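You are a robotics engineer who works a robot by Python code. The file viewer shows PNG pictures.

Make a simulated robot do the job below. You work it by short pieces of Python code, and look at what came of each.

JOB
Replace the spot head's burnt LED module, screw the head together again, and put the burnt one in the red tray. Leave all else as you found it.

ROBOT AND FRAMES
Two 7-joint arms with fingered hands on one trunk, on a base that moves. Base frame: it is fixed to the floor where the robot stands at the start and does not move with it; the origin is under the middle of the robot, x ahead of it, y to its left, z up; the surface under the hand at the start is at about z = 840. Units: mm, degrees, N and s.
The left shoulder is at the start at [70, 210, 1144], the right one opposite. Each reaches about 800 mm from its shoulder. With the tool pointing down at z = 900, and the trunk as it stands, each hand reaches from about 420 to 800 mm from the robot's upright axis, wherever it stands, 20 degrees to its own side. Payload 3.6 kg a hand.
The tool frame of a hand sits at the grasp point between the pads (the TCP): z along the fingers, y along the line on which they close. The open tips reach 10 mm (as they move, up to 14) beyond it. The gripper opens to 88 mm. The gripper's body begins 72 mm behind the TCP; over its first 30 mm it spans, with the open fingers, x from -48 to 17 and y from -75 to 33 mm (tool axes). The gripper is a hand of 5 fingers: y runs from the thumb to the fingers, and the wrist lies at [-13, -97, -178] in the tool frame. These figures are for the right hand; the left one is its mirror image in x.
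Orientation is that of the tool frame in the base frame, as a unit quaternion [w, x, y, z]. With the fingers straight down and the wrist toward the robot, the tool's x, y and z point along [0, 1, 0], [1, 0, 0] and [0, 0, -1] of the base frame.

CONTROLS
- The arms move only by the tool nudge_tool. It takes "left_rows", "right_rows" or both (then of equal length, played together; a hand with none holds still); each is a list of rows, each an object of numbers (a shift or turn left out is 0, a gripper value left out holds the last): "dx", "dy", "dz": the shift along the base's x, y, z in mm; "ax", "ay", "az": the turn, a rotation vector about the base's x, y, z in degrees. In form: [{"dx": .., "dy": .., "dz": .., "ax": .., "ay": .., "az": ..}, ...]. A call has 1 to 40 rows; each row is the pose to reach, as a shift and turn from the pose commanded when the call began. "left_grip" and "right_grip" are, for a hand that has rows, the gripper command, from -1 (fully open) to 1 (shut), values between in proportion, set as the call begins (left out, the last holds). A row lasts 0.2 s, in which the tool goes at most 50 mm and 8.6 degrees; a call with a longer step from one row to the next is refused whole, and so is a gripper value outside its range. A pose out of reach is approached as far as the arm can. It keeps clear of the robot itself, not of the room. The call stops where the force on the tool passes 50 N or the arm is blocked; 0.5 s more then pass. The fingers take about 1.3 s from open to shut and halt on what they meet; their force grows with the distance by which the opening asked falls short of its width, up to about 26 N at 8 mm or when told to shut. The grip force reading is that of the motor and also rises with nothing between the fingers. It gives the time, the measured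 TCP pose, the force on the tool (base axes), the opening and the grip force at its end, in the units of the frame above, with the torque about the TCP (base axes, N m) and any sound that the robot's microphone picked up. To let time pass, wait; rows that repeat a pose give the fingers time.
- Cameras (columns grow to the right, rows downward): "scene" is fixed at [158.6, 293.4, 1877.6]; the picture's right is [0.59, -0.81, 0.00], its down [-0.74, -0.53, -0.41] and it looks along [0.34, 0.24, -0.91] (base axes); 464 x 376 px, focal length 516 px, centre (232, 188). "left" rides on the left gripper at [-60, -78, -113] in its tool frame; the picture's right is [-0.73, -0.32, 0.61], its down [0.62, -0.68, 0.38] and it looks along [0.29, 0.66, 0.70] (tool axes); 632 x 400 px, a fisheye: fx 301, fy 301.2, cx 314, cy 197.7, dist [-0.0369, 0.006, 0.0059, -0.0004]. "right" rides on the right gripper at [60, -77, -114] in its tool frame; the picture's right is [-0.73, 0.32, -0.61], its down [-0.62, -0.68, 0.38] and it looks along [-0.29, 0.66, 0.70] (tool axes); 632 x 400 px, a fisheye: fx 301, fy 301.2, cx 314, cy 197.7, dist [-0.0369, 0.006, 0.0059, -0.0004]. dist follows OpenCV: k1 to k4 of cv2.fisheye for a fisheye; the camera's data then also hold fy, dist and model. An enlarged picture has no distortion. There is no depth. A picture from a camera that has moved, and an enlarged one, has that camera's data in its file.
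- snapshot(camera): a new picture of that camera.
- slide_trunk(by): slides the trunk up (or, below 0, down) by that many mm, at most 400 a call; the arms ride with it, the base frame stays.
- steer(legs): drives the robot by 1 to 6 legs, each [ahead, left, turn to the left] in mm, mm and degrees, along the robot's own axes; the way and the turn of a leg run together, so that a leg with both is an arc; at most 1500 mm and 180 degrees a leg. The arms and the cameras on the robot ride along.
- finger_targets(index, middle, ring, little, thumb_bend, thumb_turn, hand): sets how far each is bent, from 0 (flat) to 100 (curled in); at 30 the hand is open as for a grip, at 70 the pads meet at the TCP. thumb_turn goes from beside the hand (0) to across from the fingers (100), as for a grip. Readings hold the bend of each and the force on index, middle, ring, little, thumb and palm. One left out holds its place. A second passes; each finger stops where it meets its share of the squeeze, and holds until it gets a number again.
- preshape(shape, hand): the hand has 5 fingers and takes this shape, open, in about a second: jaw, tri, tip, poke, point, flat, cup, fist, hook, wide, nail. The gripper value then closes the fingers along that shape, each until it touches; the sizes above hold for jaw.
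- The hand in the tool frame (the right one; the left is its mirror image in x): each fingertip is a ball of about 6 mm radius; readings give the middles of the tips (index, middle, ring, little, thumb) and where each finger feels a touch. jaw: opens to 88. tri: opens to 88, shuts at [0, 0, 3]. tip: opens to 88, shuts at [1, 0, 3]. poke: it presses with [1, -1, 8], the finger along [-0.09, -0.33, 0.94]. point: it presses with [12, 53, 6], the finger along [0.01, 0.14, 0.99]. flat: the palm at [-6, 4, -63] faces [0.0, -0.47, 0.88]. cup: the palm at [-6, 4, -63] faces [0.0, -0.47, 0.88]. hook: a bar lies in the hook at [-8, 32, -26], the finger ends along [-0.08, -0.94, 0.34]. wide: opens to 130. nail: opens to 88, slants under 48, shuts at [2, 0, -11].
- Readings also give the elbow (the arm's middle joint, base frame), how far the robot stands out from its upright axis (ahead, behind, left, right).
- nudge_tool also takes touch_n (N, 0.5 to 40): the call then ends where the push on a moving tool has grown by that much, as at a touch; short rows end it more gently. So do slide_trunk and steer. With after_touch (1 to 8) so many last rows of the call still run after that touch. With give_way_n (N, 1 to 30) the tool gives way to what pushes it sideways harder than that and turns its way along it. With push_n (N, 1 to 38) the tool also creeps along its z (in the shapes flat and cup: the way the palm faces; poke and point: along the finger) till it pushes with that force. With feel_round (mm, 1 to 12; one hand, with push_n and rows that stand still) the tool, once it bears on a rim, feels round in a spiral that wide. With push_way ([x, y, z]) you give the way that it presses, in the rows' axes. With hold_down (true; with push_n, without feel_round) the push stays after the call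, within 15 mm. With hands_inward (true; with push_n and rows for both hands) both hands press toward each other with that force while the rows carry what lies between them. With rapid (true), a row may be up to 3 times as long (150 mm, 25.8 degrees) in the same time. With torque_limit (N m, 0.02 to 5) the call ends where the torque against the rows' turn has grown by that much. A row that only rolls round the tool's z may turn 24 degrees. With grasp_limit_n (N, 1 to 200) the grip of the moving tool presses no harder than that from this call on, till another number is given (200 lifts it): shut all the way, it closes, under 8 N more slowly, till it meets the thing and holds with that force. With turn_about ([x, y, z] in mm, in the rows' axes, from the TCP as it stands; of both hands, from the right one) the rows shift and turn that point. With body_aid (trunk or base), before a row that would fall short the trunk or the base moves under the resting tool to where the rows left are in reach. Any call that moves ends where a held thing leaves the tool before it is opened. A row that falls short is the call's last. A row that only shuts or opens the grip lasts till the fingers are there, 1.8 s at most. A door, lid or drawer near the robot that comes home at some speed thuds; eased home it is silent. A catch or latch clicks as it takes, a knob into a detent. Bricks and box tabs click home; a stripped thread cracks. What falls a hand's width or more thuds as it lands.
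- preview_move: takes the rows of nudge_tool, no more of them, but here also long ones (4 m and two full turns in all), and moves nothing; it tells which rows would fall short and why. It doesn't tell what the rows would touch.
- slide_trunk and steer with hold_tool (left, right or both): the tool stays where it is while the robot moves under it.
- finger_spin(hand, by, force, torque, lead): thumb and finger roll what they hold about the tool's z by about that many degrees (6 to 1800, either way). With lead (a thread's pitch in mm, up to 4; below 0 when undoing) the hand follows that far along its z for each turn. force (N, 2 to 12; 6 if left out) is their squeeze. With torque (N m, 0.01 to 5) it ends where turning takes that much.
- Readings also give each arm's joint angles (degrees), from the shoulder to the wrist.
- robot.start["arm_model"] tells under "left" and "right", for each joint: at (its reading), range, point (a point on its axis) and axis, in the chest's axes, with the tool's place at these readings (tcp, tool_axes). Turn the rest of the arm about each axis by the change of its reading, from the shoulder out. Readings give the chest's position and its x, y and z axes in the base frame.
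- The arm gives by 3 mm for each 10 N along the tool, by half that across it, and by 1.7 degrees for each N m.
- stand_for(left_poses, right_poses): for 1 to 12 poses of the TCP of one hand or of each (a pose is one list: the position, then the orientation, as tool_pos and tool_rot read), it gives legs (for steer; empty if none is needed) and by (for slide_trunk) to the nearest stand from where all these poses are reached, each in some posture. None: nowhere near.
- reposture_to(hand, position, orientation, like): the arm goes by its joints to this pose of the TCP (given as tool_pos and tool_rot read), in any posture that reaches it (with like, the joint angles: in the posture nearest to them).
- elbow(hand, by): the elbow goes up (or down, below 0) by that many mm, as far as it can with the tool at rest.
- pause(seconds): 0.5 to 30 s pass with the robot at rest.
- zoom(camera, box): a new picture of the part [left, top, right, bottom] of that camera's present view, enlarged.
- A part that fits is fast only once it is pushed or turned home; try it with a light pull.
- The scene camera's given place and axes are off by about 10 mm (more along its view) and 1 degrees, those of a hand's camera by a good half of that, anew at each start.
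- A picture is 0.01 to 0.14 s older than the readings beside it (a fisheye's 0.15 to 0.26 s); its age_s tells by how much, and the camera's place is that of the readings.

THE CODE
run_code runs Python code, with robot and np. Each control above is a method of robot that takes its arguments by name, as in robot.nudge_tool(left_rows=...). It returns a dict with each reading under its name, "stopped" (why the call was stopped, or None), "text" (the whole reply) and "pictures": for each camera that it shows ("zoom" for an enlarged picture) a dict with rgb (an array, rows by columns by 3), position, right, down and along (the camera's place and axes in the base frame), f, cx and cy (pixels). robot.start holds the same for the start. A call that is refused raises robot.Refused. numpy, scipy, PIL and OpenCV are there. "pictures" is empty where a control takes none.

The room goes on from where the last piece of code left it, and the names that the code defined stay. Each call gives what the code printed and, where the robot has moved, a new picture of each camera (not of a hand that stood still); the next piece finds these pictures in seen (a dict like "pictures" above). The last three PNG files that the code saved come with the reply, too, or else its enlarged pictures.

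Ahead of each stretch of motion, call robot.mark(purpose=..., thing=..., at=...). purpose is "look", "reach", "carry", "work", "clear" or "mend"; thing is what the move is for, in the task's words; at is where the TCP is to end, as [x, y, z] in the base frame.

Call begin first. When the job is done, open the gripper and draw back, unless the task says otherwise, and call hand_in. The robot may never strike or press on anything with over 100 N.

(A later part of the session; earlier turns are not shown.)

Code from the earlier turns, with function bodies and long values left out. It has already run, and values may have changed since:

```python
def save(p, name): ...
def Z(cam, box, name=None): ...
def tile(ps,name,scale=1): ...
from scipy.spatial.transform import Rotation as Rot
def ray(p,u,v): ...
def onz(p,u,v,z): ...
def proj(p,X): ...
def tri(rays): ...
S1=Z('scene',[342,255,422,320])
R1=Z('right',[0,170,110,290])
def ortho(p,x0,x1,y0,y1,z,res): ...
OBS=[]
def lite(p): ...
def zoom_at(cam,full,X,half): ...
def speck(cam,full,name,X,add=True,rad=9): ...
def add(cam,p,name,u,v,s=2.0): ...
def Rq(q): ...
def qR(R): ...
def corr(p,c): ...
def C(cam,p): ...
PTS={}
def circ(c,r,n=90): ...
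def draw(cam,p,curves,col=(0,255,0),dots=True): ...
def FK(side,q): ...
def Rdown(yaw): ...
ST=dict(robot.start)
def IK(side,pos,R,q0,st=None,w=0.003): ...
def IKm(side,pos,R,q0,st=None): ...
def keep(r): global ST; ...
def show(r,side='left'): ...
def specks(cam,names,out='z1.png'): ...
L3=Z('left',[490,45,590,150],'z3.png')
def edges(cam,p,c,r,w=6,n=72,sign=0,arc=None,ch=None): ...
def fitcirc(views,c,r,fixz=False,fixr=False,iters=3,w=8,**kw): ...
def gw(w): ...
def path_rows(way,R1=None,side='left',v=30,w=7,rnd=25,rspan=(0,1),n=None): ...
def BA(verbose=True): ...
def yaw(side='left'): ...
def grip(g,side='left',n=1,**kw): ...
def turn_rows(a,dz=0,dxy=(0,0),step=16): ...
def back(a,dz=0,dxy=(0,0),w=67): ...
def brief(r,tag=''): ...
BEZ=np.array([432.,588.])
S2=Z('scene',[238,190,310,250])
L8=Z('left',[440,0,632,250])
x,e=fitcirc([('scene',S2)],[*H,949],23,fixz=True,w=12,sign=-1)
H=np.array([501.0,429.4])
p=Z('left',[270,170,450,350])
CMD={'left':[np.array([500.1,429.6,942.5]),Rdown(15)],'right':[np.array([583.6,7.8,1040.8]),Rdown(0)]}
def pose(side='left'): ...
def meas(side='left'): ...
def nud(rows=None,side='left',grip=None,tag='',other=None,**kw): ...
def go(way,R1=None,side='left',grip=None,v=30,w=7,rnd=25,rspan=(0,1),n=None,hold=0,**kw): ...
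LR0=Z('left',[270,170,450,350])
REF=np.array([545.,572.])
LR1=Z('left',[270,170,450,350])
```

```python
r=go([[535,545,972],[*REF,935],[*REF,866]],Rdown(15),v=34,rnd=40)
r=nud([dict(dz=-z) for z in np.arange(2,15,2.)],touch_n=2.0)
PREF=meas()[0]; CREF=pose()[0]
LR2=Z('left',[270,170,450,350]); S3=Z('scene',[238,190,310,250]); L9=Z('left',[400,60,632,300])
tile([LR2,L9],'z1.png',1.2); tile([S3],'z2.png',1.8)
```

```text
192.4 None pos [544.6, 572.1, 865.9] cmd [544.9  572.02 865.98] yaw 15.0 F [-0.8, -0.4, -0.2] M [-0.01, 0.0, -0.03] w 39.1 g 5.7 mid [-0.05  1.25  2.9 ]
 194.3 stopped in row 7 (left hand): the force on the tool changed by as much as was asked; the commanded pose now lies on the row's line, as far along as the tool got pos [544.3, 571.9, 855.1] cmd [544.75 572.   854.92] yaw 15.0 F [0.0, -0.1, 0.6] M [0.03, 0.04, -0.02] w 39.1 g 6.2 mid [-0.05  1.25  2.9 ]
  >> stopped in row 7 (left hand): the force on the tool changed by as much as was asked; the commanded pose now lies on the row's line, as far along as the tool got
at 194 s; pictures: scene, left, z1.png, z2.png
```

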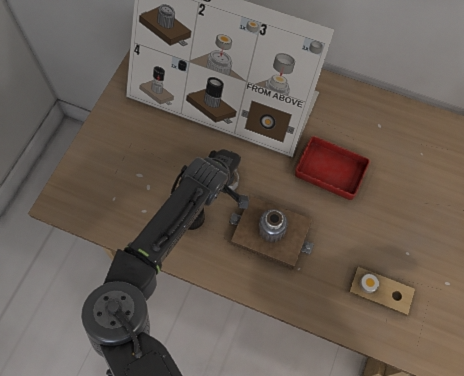

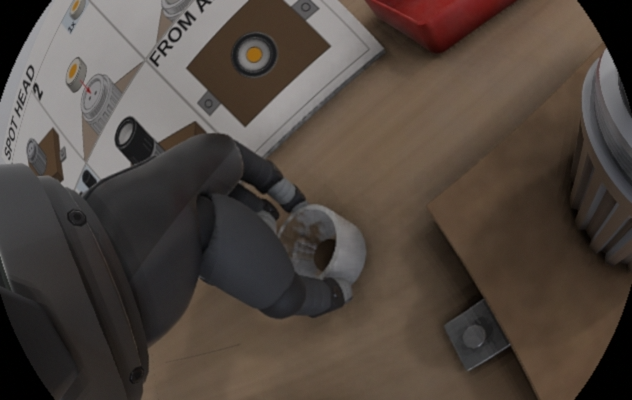

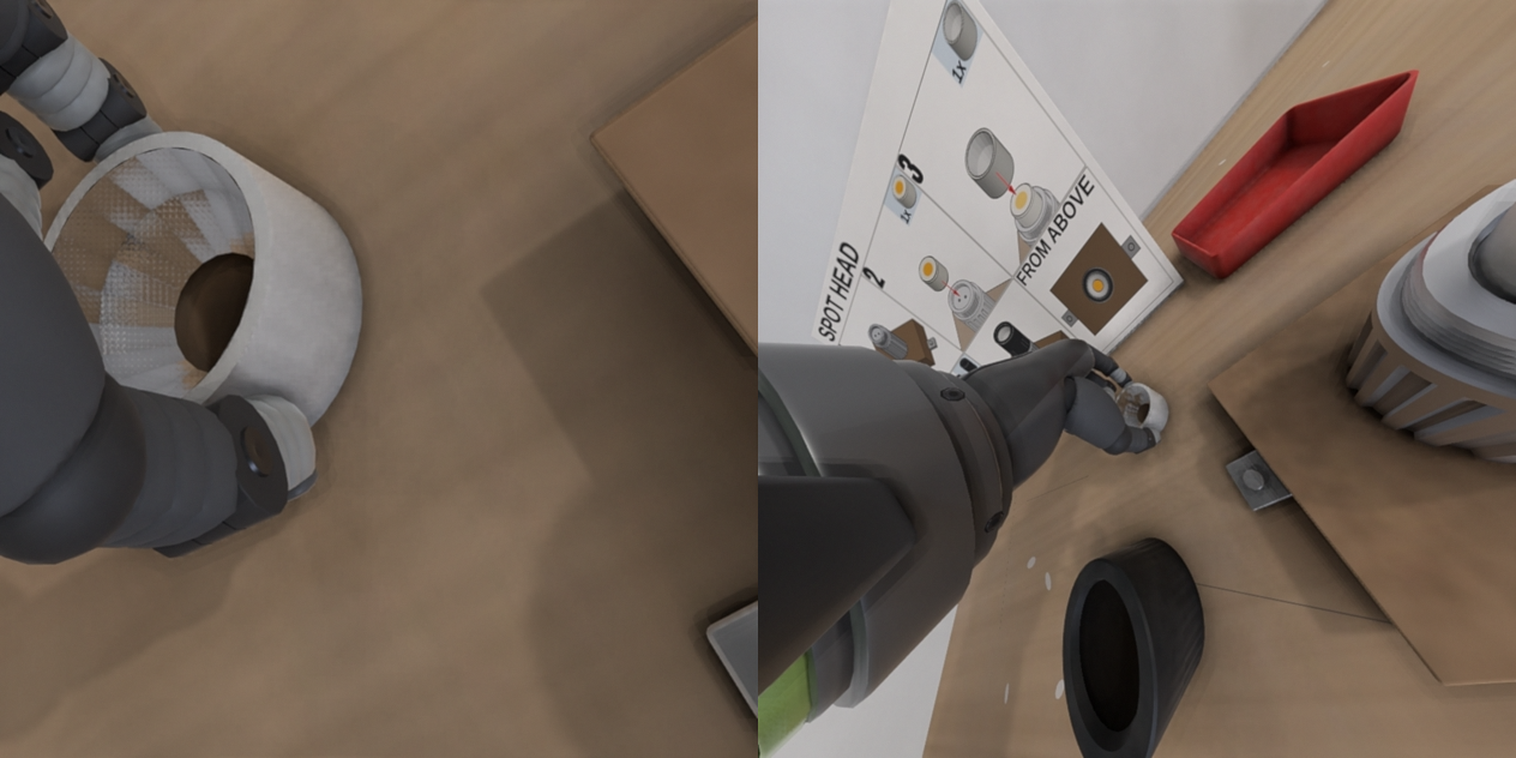

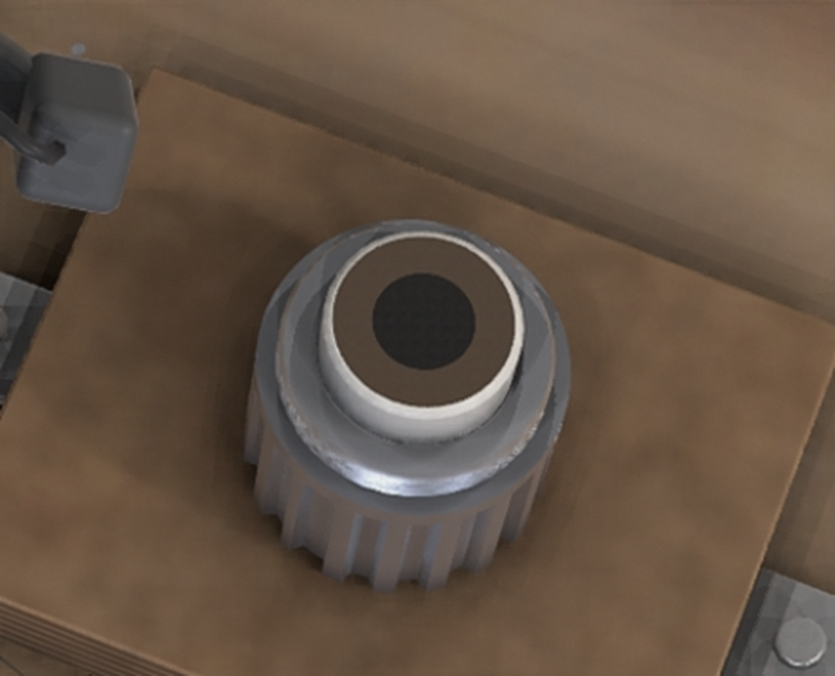

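```python
x,e=fitcirc([('scene',S3)],[500.5,428.9,930],16,fixz=True,w=8,sign=1); print('brown disc',x,e)
x1,e=fitcirc([('scene',S3)],[500.5,428.9,930],9,fixz=True,w=8,sign=1); print('black disc',x1,e)
x2,e=fitcirc([('scene',S3),('left',LR1)],[500.5,428.9,930],16,w=8,sign=1); print('both',x2,e)
cs=[circ([*x[:2],930],17.5),circ([*x[:2],916],18),circ([*x[:2],916],24),circ([*x[:2],908],28)]
tile([draw('scene',S3,cs),draw('left',LR1,cs)],'z1.png',1.4)
ST_=Z('scene',[290,125,380,205]); 
for uv in [(590-464,52),(862-464,162),(793-464,333),(510-464,213)]: print([onz(C('scene',ST_),*uv,z).round(0) for z in (875,)])
print(onz(C('scene',ST_),778-464,355,841), onz(C('scene',ST_),505-464,240,841))
```

```text
brown disc [500.45 428.84 930.    15.89] 0.03980311791605562
black disc [500.47 428.88 930.     9.  ] 0.03000342723586691
both [500.87 429.01 928.83  15.92] 0.050941169575990486
[array([734., 478., 875.])]
[array([759., 344., 875.])]
[array([664., 326., 875.])]
[array([640., 463., 875.])]
[667.64 327.4  841.  ] [642.43 462.53 841.  ]
at 194 s; pictures: z1.png
```

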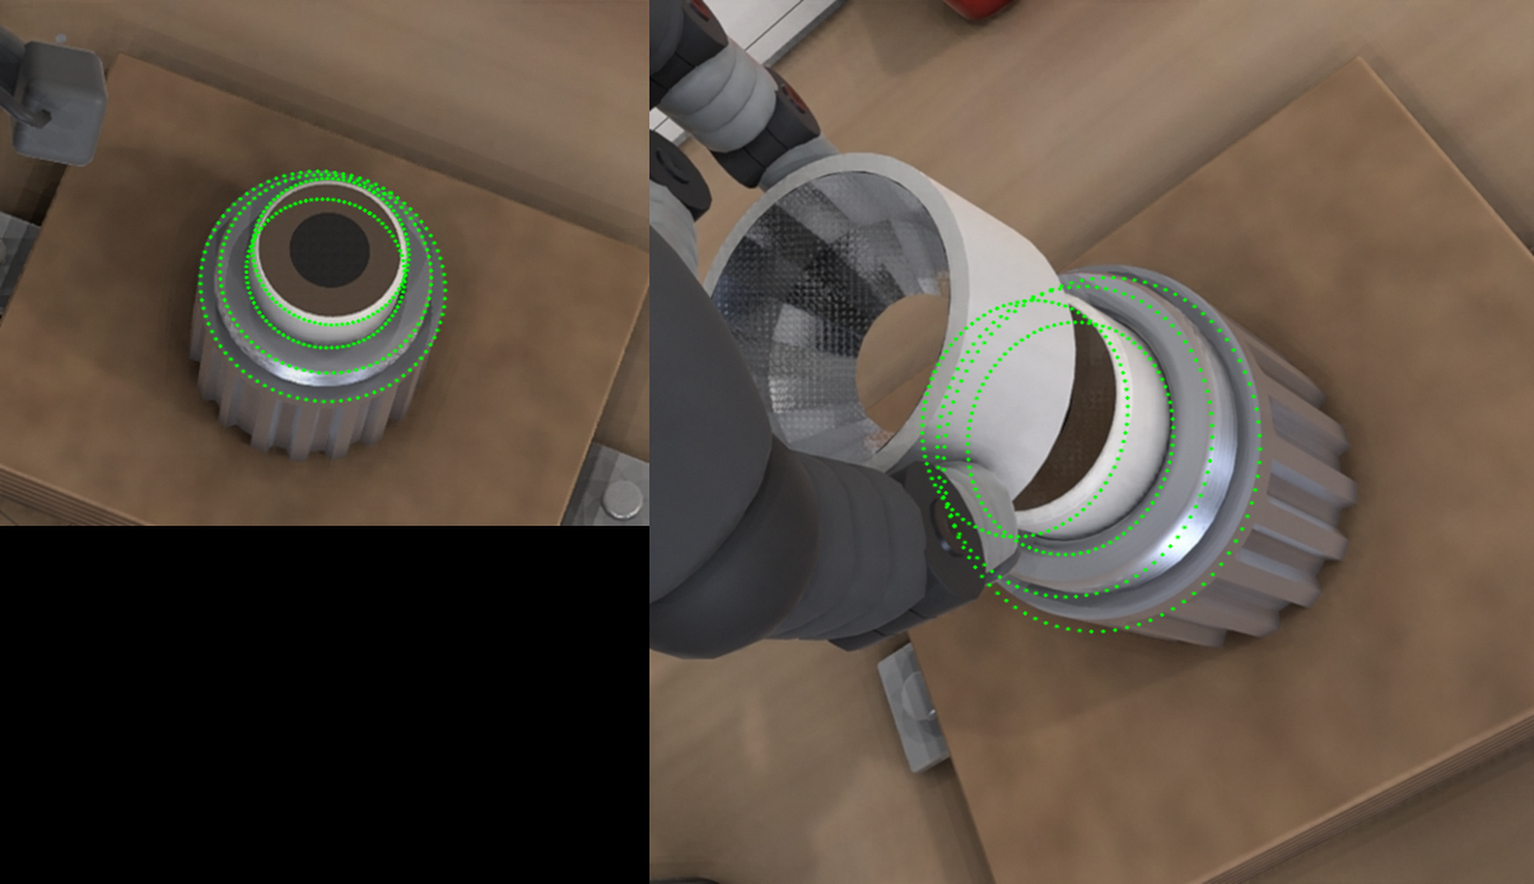

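```python
robot.mark(purpose='clear',thing="spot head's reflector",at=[545,572,900])
r=nud([dict(dx=0)],grip=gw(53))
H=np.array([500.6,429.0])
robot.mark(purpose='reach',thing="burnt LED module",at=[500.6,429,927.5])
r=go([[*CREF[:2],905],[527,515,962],[*H,962],[*H,927.5]],Rdown(15),v=34,rnd=20,hold=1)
p=Z('left',[270,170,450,350]); cs=[circ([*H,929.5],17.5),circ([*H,916.5],18),circ([*H,916.5],24)]; tile([draw('left',p,cs)],'z1.png',1.3); print(r['left_fingertips'])
```

```text
195.9 None pos [544.2, 572.0, 855.1] cmd [544.61 572.   854.97] yaw 15.0 F [0.08, -0.08, -0.05] M [-0.02, -0.03, 0.0] w 52.8 g 0.1 mid [-0.1  -0.4   2.75]
 198.6 None pos [500.6, 428.4, 928.4] cmd [500.6  428.85 927.73] yaw 15.0 F [0.4, -0.3, -0.3] M [-0.01, -0.01, -0.01] w 53.1 g 0.1 mid [-0.1  -0.4   2.75]
[[0.0, 31.9, 2.3], [7.3, -3.5, -40.3], [20.7, -5.7, -45.4], [30.1, -6.4, -51.9], [-0.2, -32.7, 3.2]]
at 199 s; pictures: scene, left, z1.png
```

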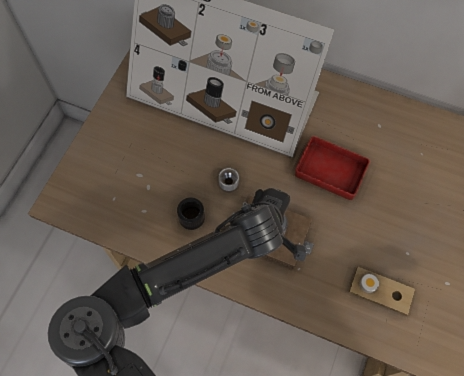

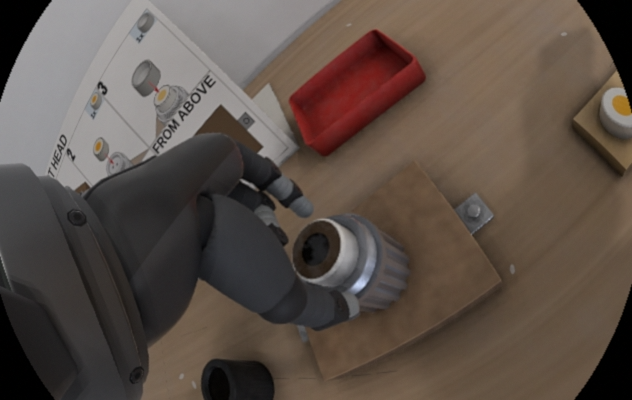

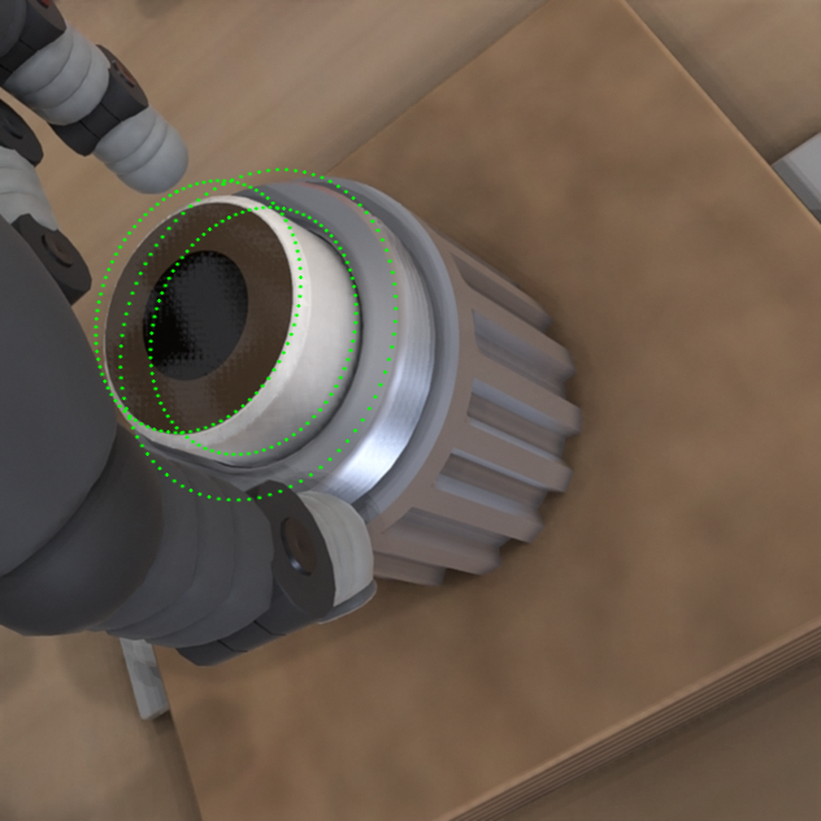

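```python
r=nud([dict(dx=0,dz=-0.5)],grip=1,grasp_limit_n=12); print(r['left_fingertips'],r.get('left_touch'))
PMOD_H=meas()[0]; CMOD_H=pose()[0]; LM0=Z('left',[270,170,450,350]); FM0=robot.snapshot(camera='left')['pictures']['left']
robot.mark(purpose='work',thing="burnt LED module (pull out)",at=[500.6,429,950])
r=nud([dict(dz=z) for z in (1.5,3,5,7,9,12,16,21,25)],touch_n=12); print(r['left_fingertips'])
LM1=Z('left',[270,170,450,350]); tile([LM0,LM1],'z1.png',1.2)
```

```text
200.4 None pos [500.7, 428.5, 928.1] cmd [500.62 428.76 927.44] yaw 15.0 F [1.4, 0.0, 0.2] M [0.05, 0.0, 0.0] w 32.4 g 6.2 mid [0.1 1.7 2.6]
[[0.2, 23.1, 2.9], [6.8, -2.7, -42.6], [20.7, -6.0, -48.7], [29.4, -6.8, -54.2], [0.0, -19.7, 2.3]] [[0.2, 20.4, 2.3], None, None, None, [0.4, -14.6, 2.1]]
 202.6 None pos [501.0, 428.1, 952.4] cmd [500.72 428.6  952.43] yaw 15.0 F [-0.1, -0.5, -0.4] M [0.0, 0.0, 0.02] w 30.2 g 12.1 mid [-0.55  2.15  2.25]
  >> heard: pop
[[-1.2, 22.9, 2.7], [6.3, -2.1, -49.7], [21.7, -4.0, -54.7], [31.0, -4.6, -59.3], [0.1, -18.6, 1.8]]
at 203 s; pictures: scene, left, z1.png
```

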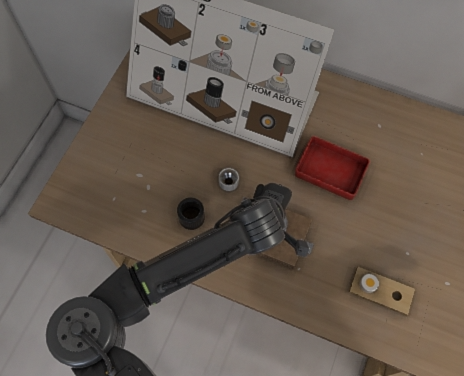

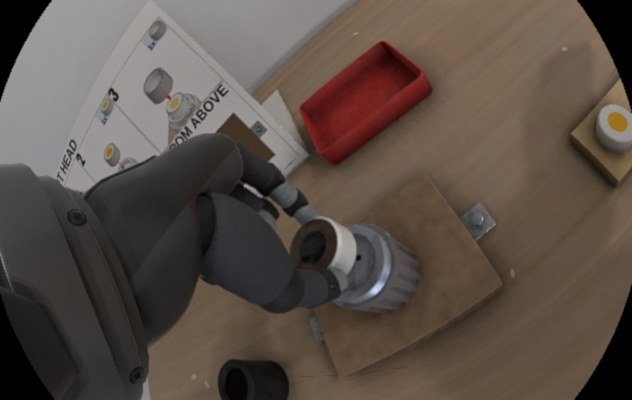

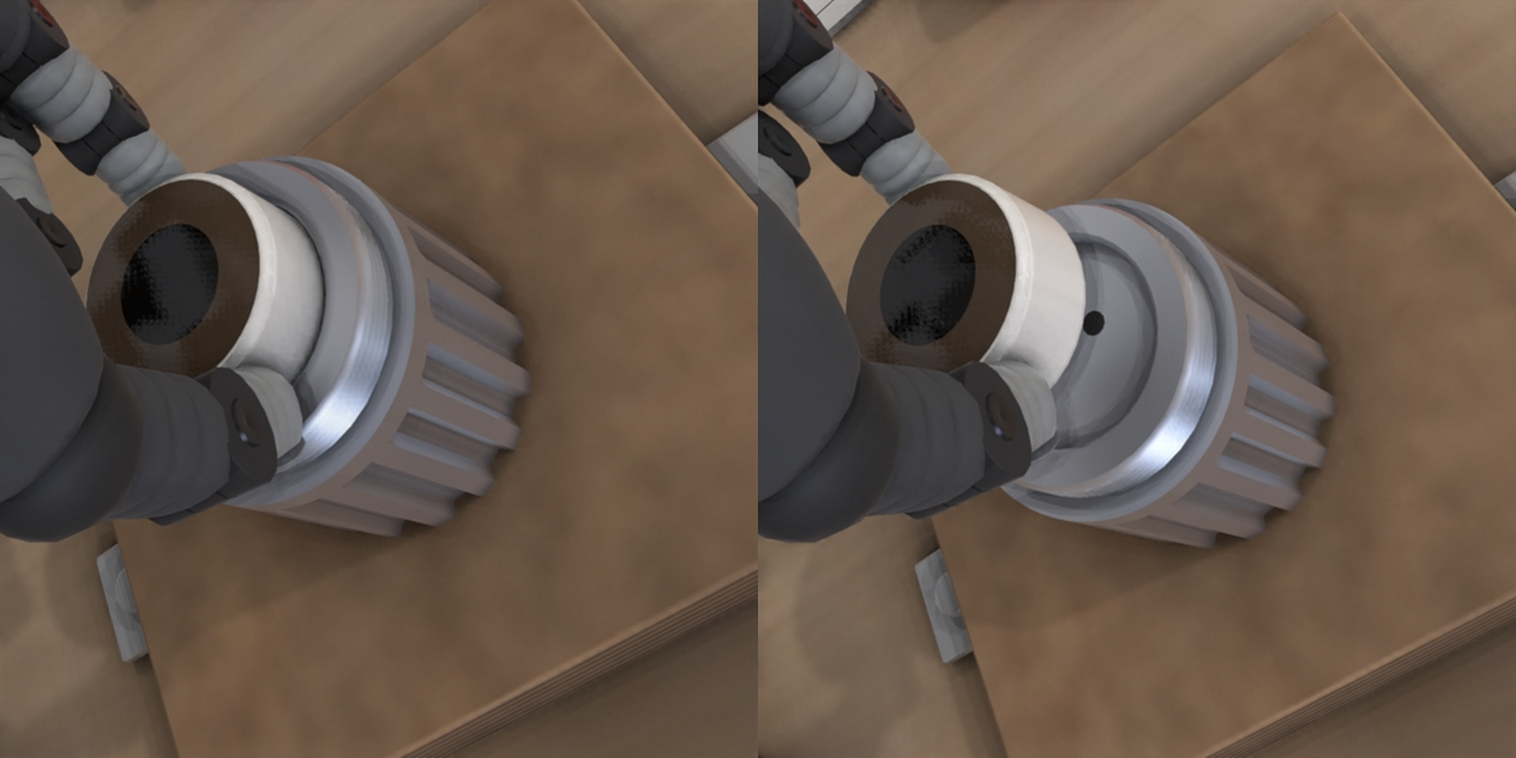

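```python
TR=np.array([696.,402.])
robot.mark(purpose='carry',thing="burnt LED module to the red tray",at=[696,402,860])
rows=path_rows([[560,421,958],[*TR,945],[*TR,880]],Rdown(25),v=38,rnd=45)
pv=robot.preview_move(left_rows=rows+[{**rows[-1],'dz':rows[-1]['dz']-25}]); print(pv['text'])
if 'every row is in reach' in pv['text']:
    r=nud(rows)
    S4=Z('scene',[238,190,310,250]); p=Z('left',[200,100,480,380]); tile([S4],'z1.png',1.8); save(p,'z2.png')
```

```text
every row is in reach
left fingertips at the last pose, as now bent (base frame): [[718.0, 411.0, 852.0], [691.0, 408.0, 904.0], [683.0, 421.0, 910.0], [680.0, 429.0, 914.0], [679.0, 394.0, 853.0]]
 205.1 None pos [695.8, 402.2, 880.7] cmd [695.95 402.05 880.17] yaw 24.6 F [-0.3, -0.1, -0.1] M [0.0, 0.0, 0.0] w 29.9 g 11.6 mid [-1.4  2.3  2.3]
at 205 s; pictures: scene, left, z1.png, z2.png
```

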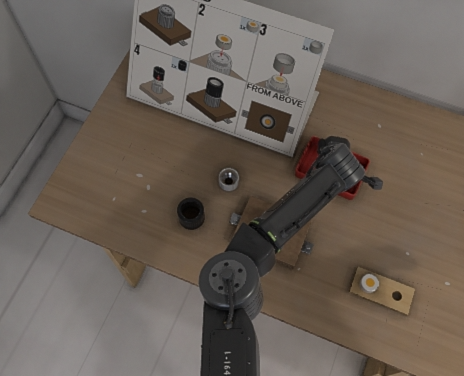

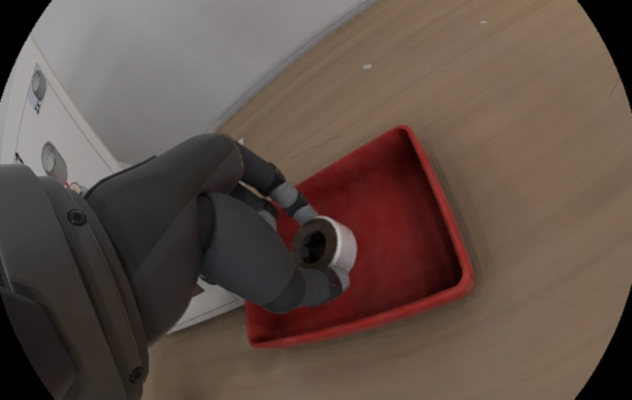

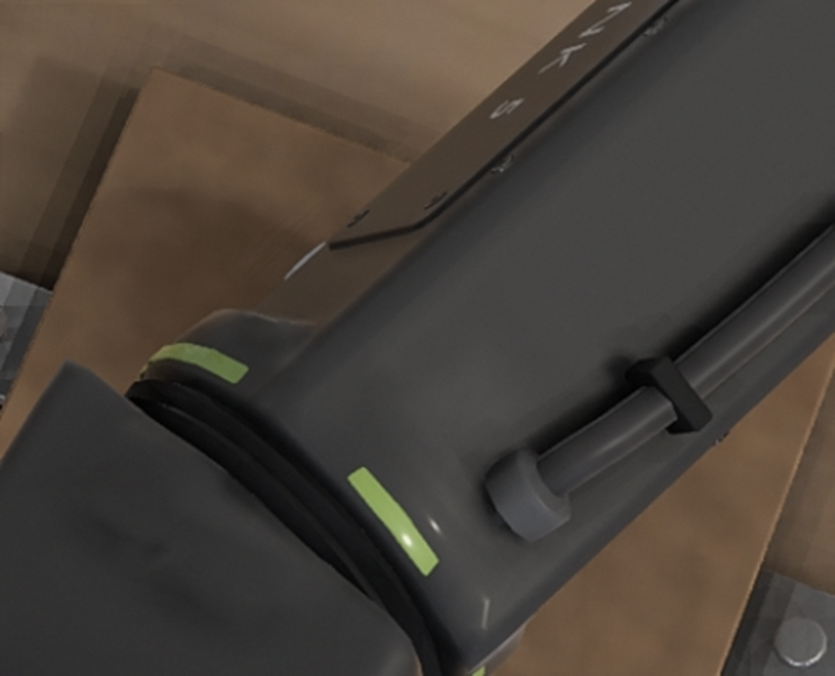

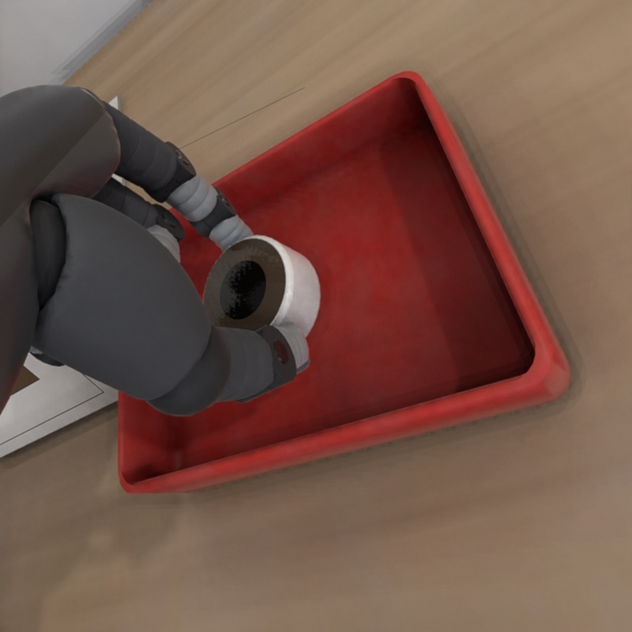

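```python
r=nud([dict(dz=-z) for z in np.arange(3,28,2.)],touch_n=2.0); print(r['left_touch'] if 'left_touch' in r else None, r['left_finger forces'])
a=Z('left',[270,170,450,350]); 
tile([a],'z1.png',1.2)
```

```text
207.7 stopped in row 10 (left hand): the force on the tool changed by as much as was asked; the commanded pose now lies on the row's line, as far along as the tool got pos [696.0, 402.2, 863.3] cmd [695.98 402.06 862.85] yaw 24.6 F [-0.4, 0.6, 1.5] M [0.01, 0.0, -0.03] w 30.5 g 12.1 mid [-1.05  2.2   2.5 ]
  >> stopped in row 10 (left hand): the force on the tool changed by as much as was asked; the commanded pose now lies on the row's line, as far along as the tool got
[[-0.3, 19.7, 2.6], None, None, None, [-1.6, -13.8, 2.2]] [10.6, 0.0, 0.1, 0.0, 10.3, 0.0]
at 208 s; pictures: scene, left, z1.png
```

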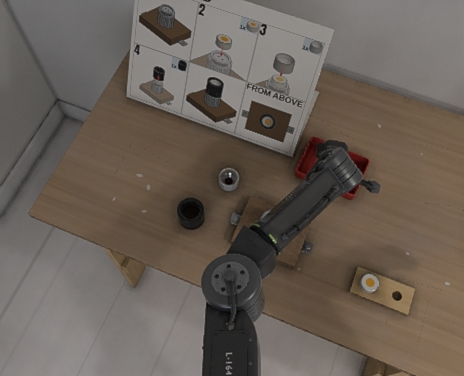

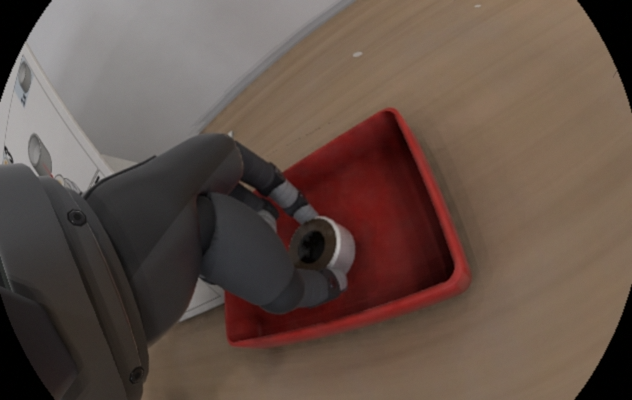

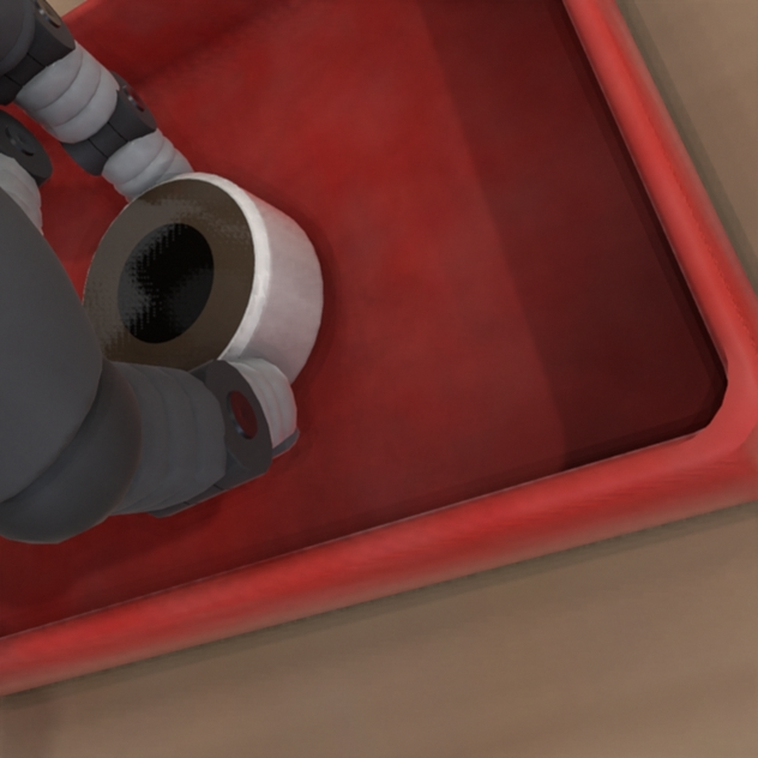

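```python
robot.mark(purpose='clear',thing="burnt LED module",at=[696,402,920])
r=nud([dict(dx=0)],grip=gw(44))
NEW=np.array([521.5,208.2])
robot.mark(purpose='reach',thing="new LED module",at=[521.5,208.2,868])
rows=path_rows([[696,402,935],[*NEW,935],[*NEW,885]],Rdown(-15),v=40,rnd=30,rspan=(0.15,0.85))
pv=robot.preview_move(left_rows=rows); print(pv['text'])
if 'every row is in reach' in pv['text']:
    r=nud(rows[:3]) if False else nud(rows)
    S4=Z('scene',[238,190,310,250]); S5=Z('scene',[290,125,380,205]); p=Z('left',[270,170,450,350]); tile([S4,S5],'z1.png',1.8)
    tile([draw('left',p,[circ([*NEW,869.2],17.5),circ([*NEW,852.3],17.5)])],'z2.png',1.3)
```

```text
209.3 None pos [696.7, 403.4, 864.0] cmd [696.16 402.4  863.14] yaw 24.6 F [-0.18, 0.26, 0.41] M [0.01, 0.0, 0.0] w 43.6 g 0.0 mid [0.4  0.05 2.3 ]
every row is in reach
left fingertips at the last pose, as now bent (base frame): [[549.0, 201.0, 883.0], [520.0, 216.0, 926.0], [522.0, 230.0, 934.0], [523.0, 240.0, 940.0], [495.0, 215.0, 884.0]]
 212.7 None pos [521.4, 208.4, 884.9] cmd [521.48 208.25 884.98] yaw -15.1 F [-0.3, 0.0, 0.1] M [0.01, 0.01, -0.02] w 43.7 g 0.0 mid [0.4  0.05 2.3 ]
at 213 s; pictures: scene, left, z1.png, z2.png
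```

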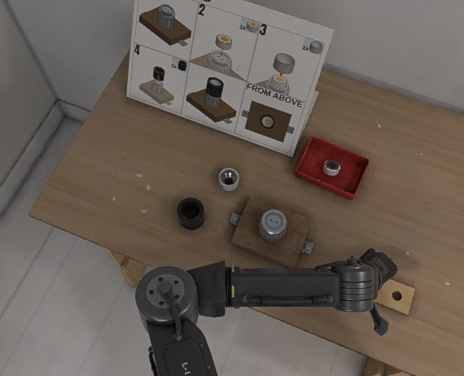

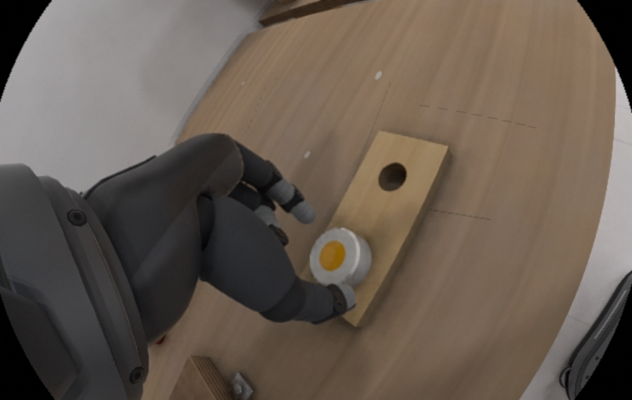

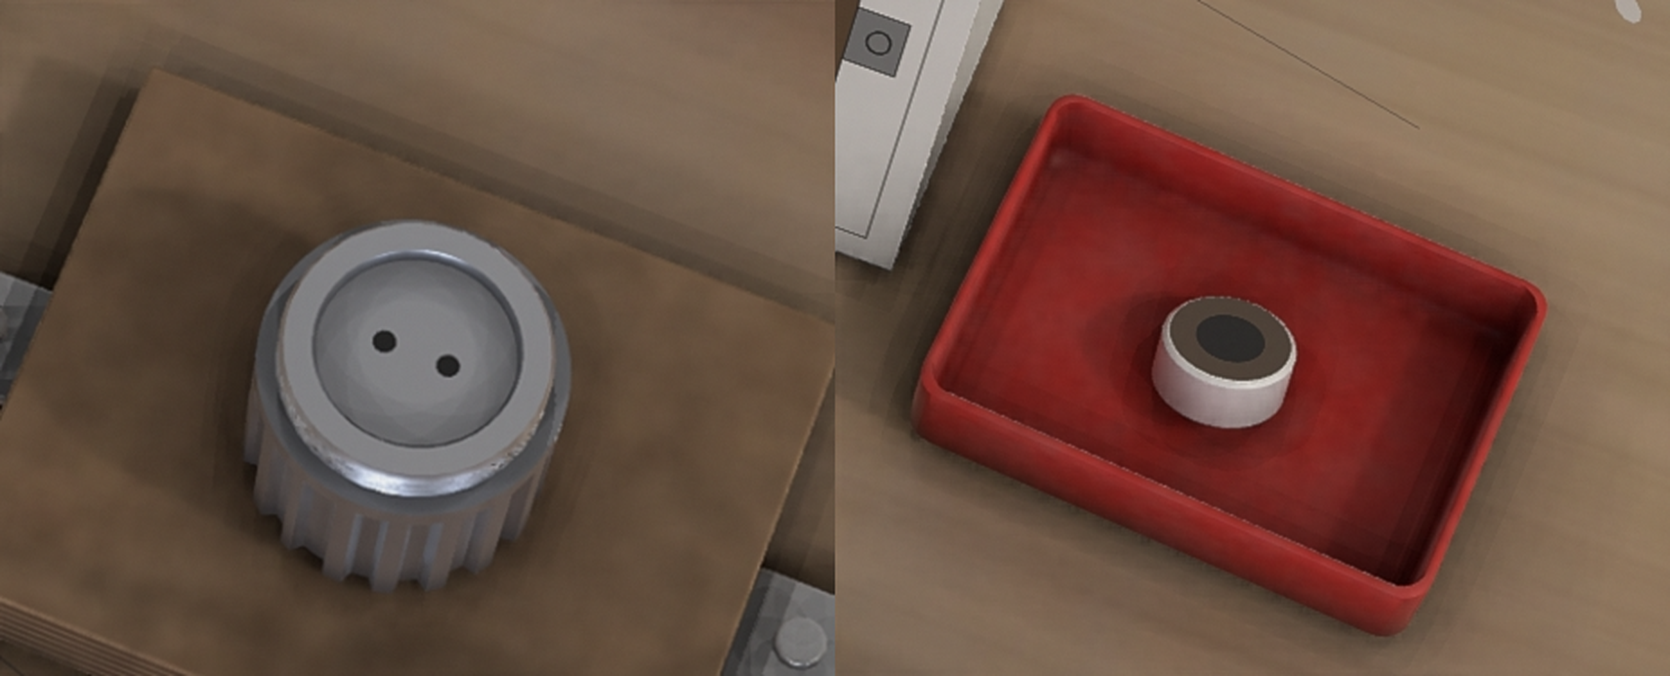

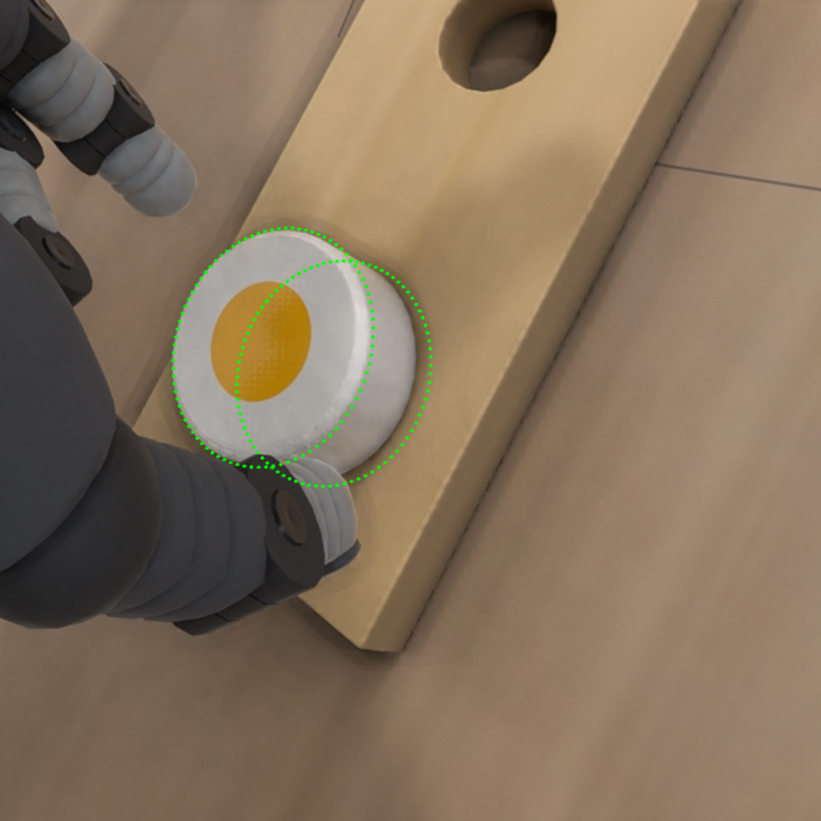

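```python
LN0=p
def blob(p,uv,rad,dark=True):
    g=np.asarray(p['rgb']).astype(float).mean(2); yy,xx=np.mgrid[:g.shape[0],:g.shape[1]]; m=np.hypot(xx-uv[0],yy-uv[1])<rad
    v=g[m]; lo_,hi_=np.percentile(v,3),np.percentile(v,97); w=np.clip(((hi_-g) if dark else (g-lo_))/(hi_-lo_)*2-0.5,0,1)*m
    return np.array([(w*xx).sum()/w.sum()+.5,(w*yy).sum()/w.sum()+.5]),np.sqrt(w.sum()/np.pi)
xr,e=fitcirc([('scene',S4)],[500.4,428.8,916.5],18,fixz=True,w=6,sign=1); print('recess rim',xr,e)
h=[blob(S4,(384/1.8,341/1.8),12),blob(S4,(448/1.8,366/1.8),12)]; print(h)
for z in (912,913,914,915):
    hp=[onz(C('scene',S4),*b[0],z) for b in h]; d=hp[0]-hp[1]; print(z,hp,(hp[0]+hp[1])/2,np.linalg.norm(d),np.degrees(np.arctan2(d[1],d[0])))
d=PTS['boltL']-PTS['boltR']; print('board axis',np.degrees(np.arctan2(d[1],d[0])))
ych=(0.5,0.3,-1)
for vs in ([('left',LN0),('scene',S1),('left',L3)],[('left',LN0),('left',L3),('right',R1)]):
    print('new',fitcirc(vs,[*NEW,869.2],9,w=10,ch=ych,sign=-1))
print('new r9',fitcirc([('left',LN0)],[*NEW,869.2],9,w=10,ch=ych,sign=-1,fixr=True))
print('old r9',fitcirc([('left',LM0)],[*H,929.5],9,w=14,sign=1,fixr=True),fitcirc([('left',LM0)],[*H,929.5],15.9,w=14,sign=1,fixr=True,arc=(130,340)),PMOD_H)
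```

```text
recess rim [500.33 428.81 916.5   18.6 ] 0.07433493462986007
[(array([213.67, 189.99]), np.float64(6.349955112883476)), (array([248.98, 203.59]), np.float64(6.322687270775947))]
912 [array([499.67, 434.99, 912.  ]), array([502.48, 423.29, 912.  ])] [501.07 429.14 912.  ] 12.03855008266858 103.47841227666785
913 [array([499.32, 434.84, 913.  ]), array([502.12, 423.15, 913.  ])] [500.72 429.   913.  ] 12.026145352919613 103.4784122766678
914 [array([498.97, 434.7 , 914.  ]), array([501.77, 423.01, 914.  ])] [500.37 428.86 914.  ] 12.013740623170644 103.47841227666774
915 [array([498.61, 434.55, 915.  ]), array([501.41, 422.88, 915.  ])] [500.01 428.71 915.  ] 12.001335893421622 103.47841227666774
board axis 103.14544971025404
new (array([521.92, 207.75, 868.18,   8.92]), np.float64(0.09837020062039414))
new (array([521.79, 208.02, 868.53,   8.95]), np.float64(0.09968009520391075))
new r9 (array([524.35, 209.47, 866.96,   9.  ]), np.float64(0.02874144787175581))
old r9 (array([499.53, 429.61, 930.85,   9.  ]), np.float64(0.026921599267398122)) (array([500. , 429.9, 930.1,  15.9]), np.float64(0.04394775514559246)) [500.7 428.5 928.1]
at 213 s; pictures: none, as the robot has not moved
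```

```python
# camera mount in the tool frame, from rest pictures
def mount(p,pos,rot):
    R=Rq(rot); return R.inv().apply(np.array(p['position'])-pos), R.inv().apply(np.array([p['right'],p['down'],p['along']]))
m1=mount(robot.start['pictures']['left'],robot.start['left_tool_pos'],robot.start['left_tool_rot'])
m2=mount(LN0,ST['left_tool_pos'],ST['left_tool_rot']); print(m1[0],m2[0]); print(np.round(m1[1],4).tolist(),np.round(m2[1],4).tolist())
MP=(m1[0]+m2[0])/2; U,_,Vt=np.linalg.svd((m1[1]+m2[1])/2); MA=U@Vt
def intool(p,pos=(0,0,0),R=None):
    """the picture as if the TCP stood at pos with orientation R (default: down, yaw 0)"""
    R=R or Rdown(0); q=dict(p); q['position']=np.array(pos)+R.apply(MP); q['right'],q['down'],q['along']=R.apply(MA); return q
for nm,pp in [('LM0',LM0),('LM1',LM1)]:
    q=intool(pp)
    print(nm,fitcirc([('left',q)],[0,0,2],9,w=14,sign=1,fixr=True),fitcirc([('left',q)],[0,0,2],15.9,w=14,sign=1,fixr=True,arc=(130,340)))
q=intool(LN0); print('new',fitcirc([('left',q)],[0,0,-16],9,w=14,ch=ych,sign=-1,fixr=True))
def sph(cam,p,c,r):
    q=C(cam,p); d=c-q['position']; d/=np.linalg.norm(d); a=np.cross(d,[0,0,1]); a/=np.linalg.norm(a); b=np.cross(d,a); t=np.linspace(0,2*np.pi,40)
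    return c+r*(np.outer(np.cos(t),a)+np.outer(np.sin(t),b))
T=Rdown(0).apply(ST['left_fingertips']); q0_=intool(LM0); T0=Rdown(0).apply([[0.2,23.1,2.9],[0,-19.7,2.3]])
tile([draw('left',q,[sph('left',q,T[0],6),sph('left',q,T[4],6)]),draw('left',q0_,[sph('left',q0_,T0[0],6),sph('left',q0_,T0[1],6),circ([2.9,0,1],17.5)])],'z1.png',1.3)
```

```text
[ -58.62  -76.82 -114.02] [ -59.14  -76.38 -113.45]
[[-0.725, -0.3208, 0.6095], [0.6241, -0.6803, 0.3845], [0.2913, 0.6591, 0.6934]] [[-0.7246, -0.3243, 0.6081], [0.6251, -0.681, 0.3815], [0.2904, 0.6565, 0.6963]]
LM0 (array([0.94, 0.8 , 3.54, 9.  ]), np.float64(0.030883199332003564)) (array([ 1.65,  1.03,  2.55, 15.9 ]), np.float64(0.040276933655518654))
LM1 (array([1.76, 1.53, 2.24, 9.  ]), np.float64(0.05952993000787821)) (array([ 1.29,  1.06,  3.13, 15.9 ]), np.float64(0.04212540239188467))
new (array([  2.53,   2.11, -17.43,   9.  ]), np.float64(0.02487804939131788))
at 213 s; pictures: z1.png
```

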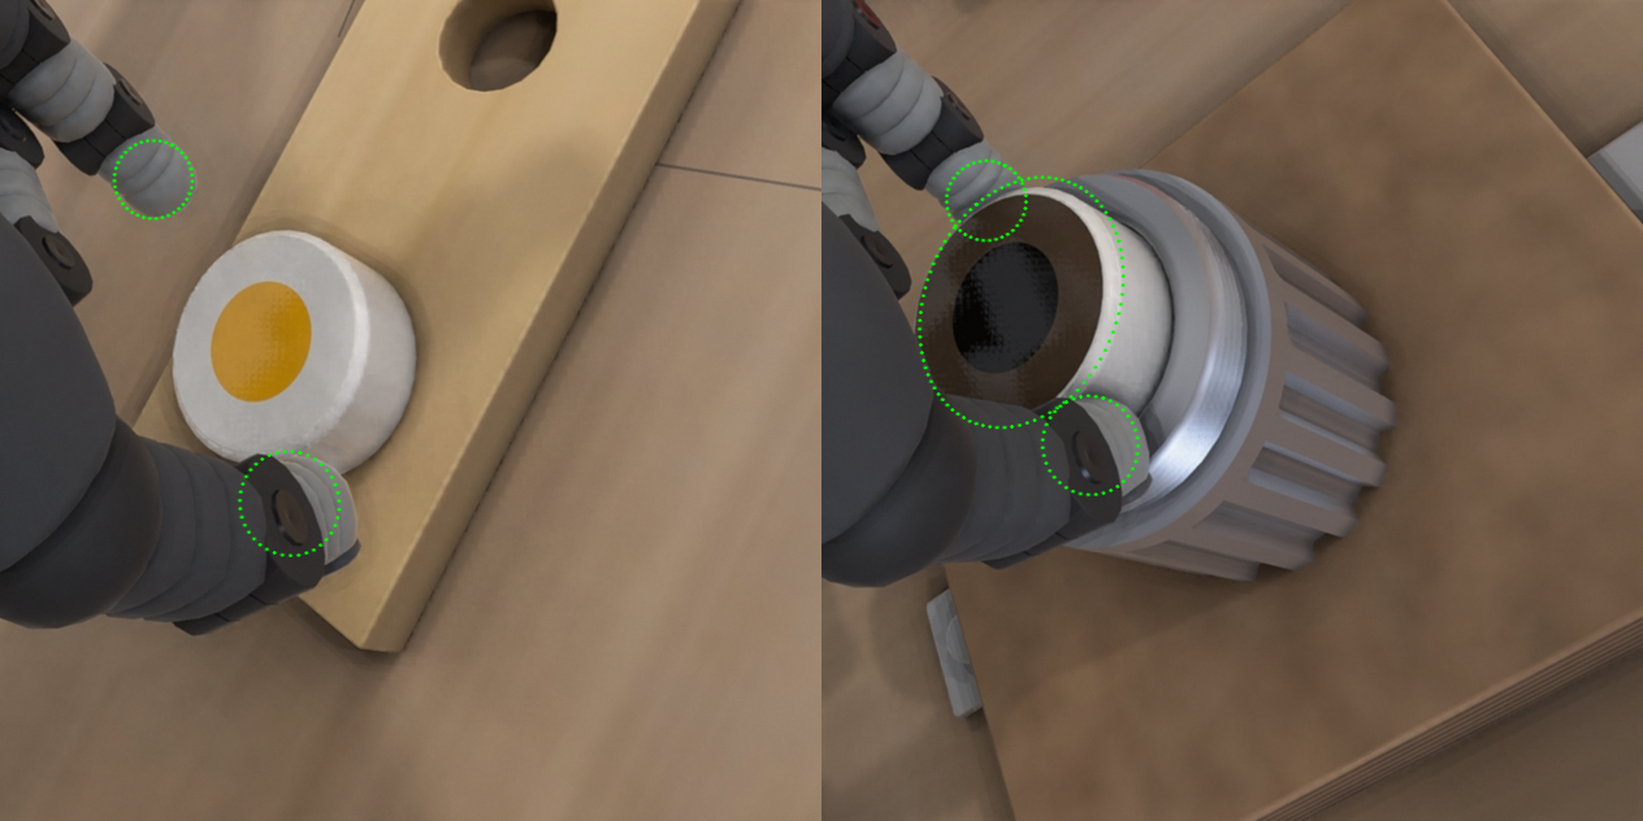

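```python
r=go([[523.8,209.1,876],[524.0,209.2,865.8]],Rdown(-15),grip=gw(49),v=8,rnd=3)
r=nud([dict(dx=0)],grip=1,grasp_limit_n=12); print(r['left_fingertips'],r.get('left_touch'))
LN1=Z('left',[270,170,450,350]); q=intool(LN1); print('new',fitcirc([('left',q)],[1,1,2],9,w=14,ch=ych,sign=-1,fixr=True))
tile([LM0,LN1],'z1.png',1.2)
```

```text
213.8 None pos [523.9, 208.4, 867.5] cmd [523.98 209.   866.22] yaw -15.0 F [-0.1, -0.3, 0.3] M [0.02, -0.05, -0.03] w 48.2 g 0.0 mid [-0.2  -0.25  2.6 ]
 215.4 None pos [523.8, 208.3, 867.4] cmd [523.93 208.82 866.52] yaw -15.1 F [-0.03, -0.15, -0.04] M [0.0, -0.01, 0.01] w 28.0 g 12.2 mid [-0.6  -0.55  3.35]
[[0.0, 19.7, 3.5], [6.9, -2.6, -45.4], [21.4, -5.9, -49.5], [29.5, -7.1, -55.0], [-1.2, -20.8, 3.2]] [[0.2, 16.9, 3.3], None, None, None, [-1.0, -18.5, 3.5]]
new (array([-1.11,  0.87,  2.02,  9.  ]), np.float64(0.04527325866618703))
at 215 s; pictures: scene, left, z1.png
```

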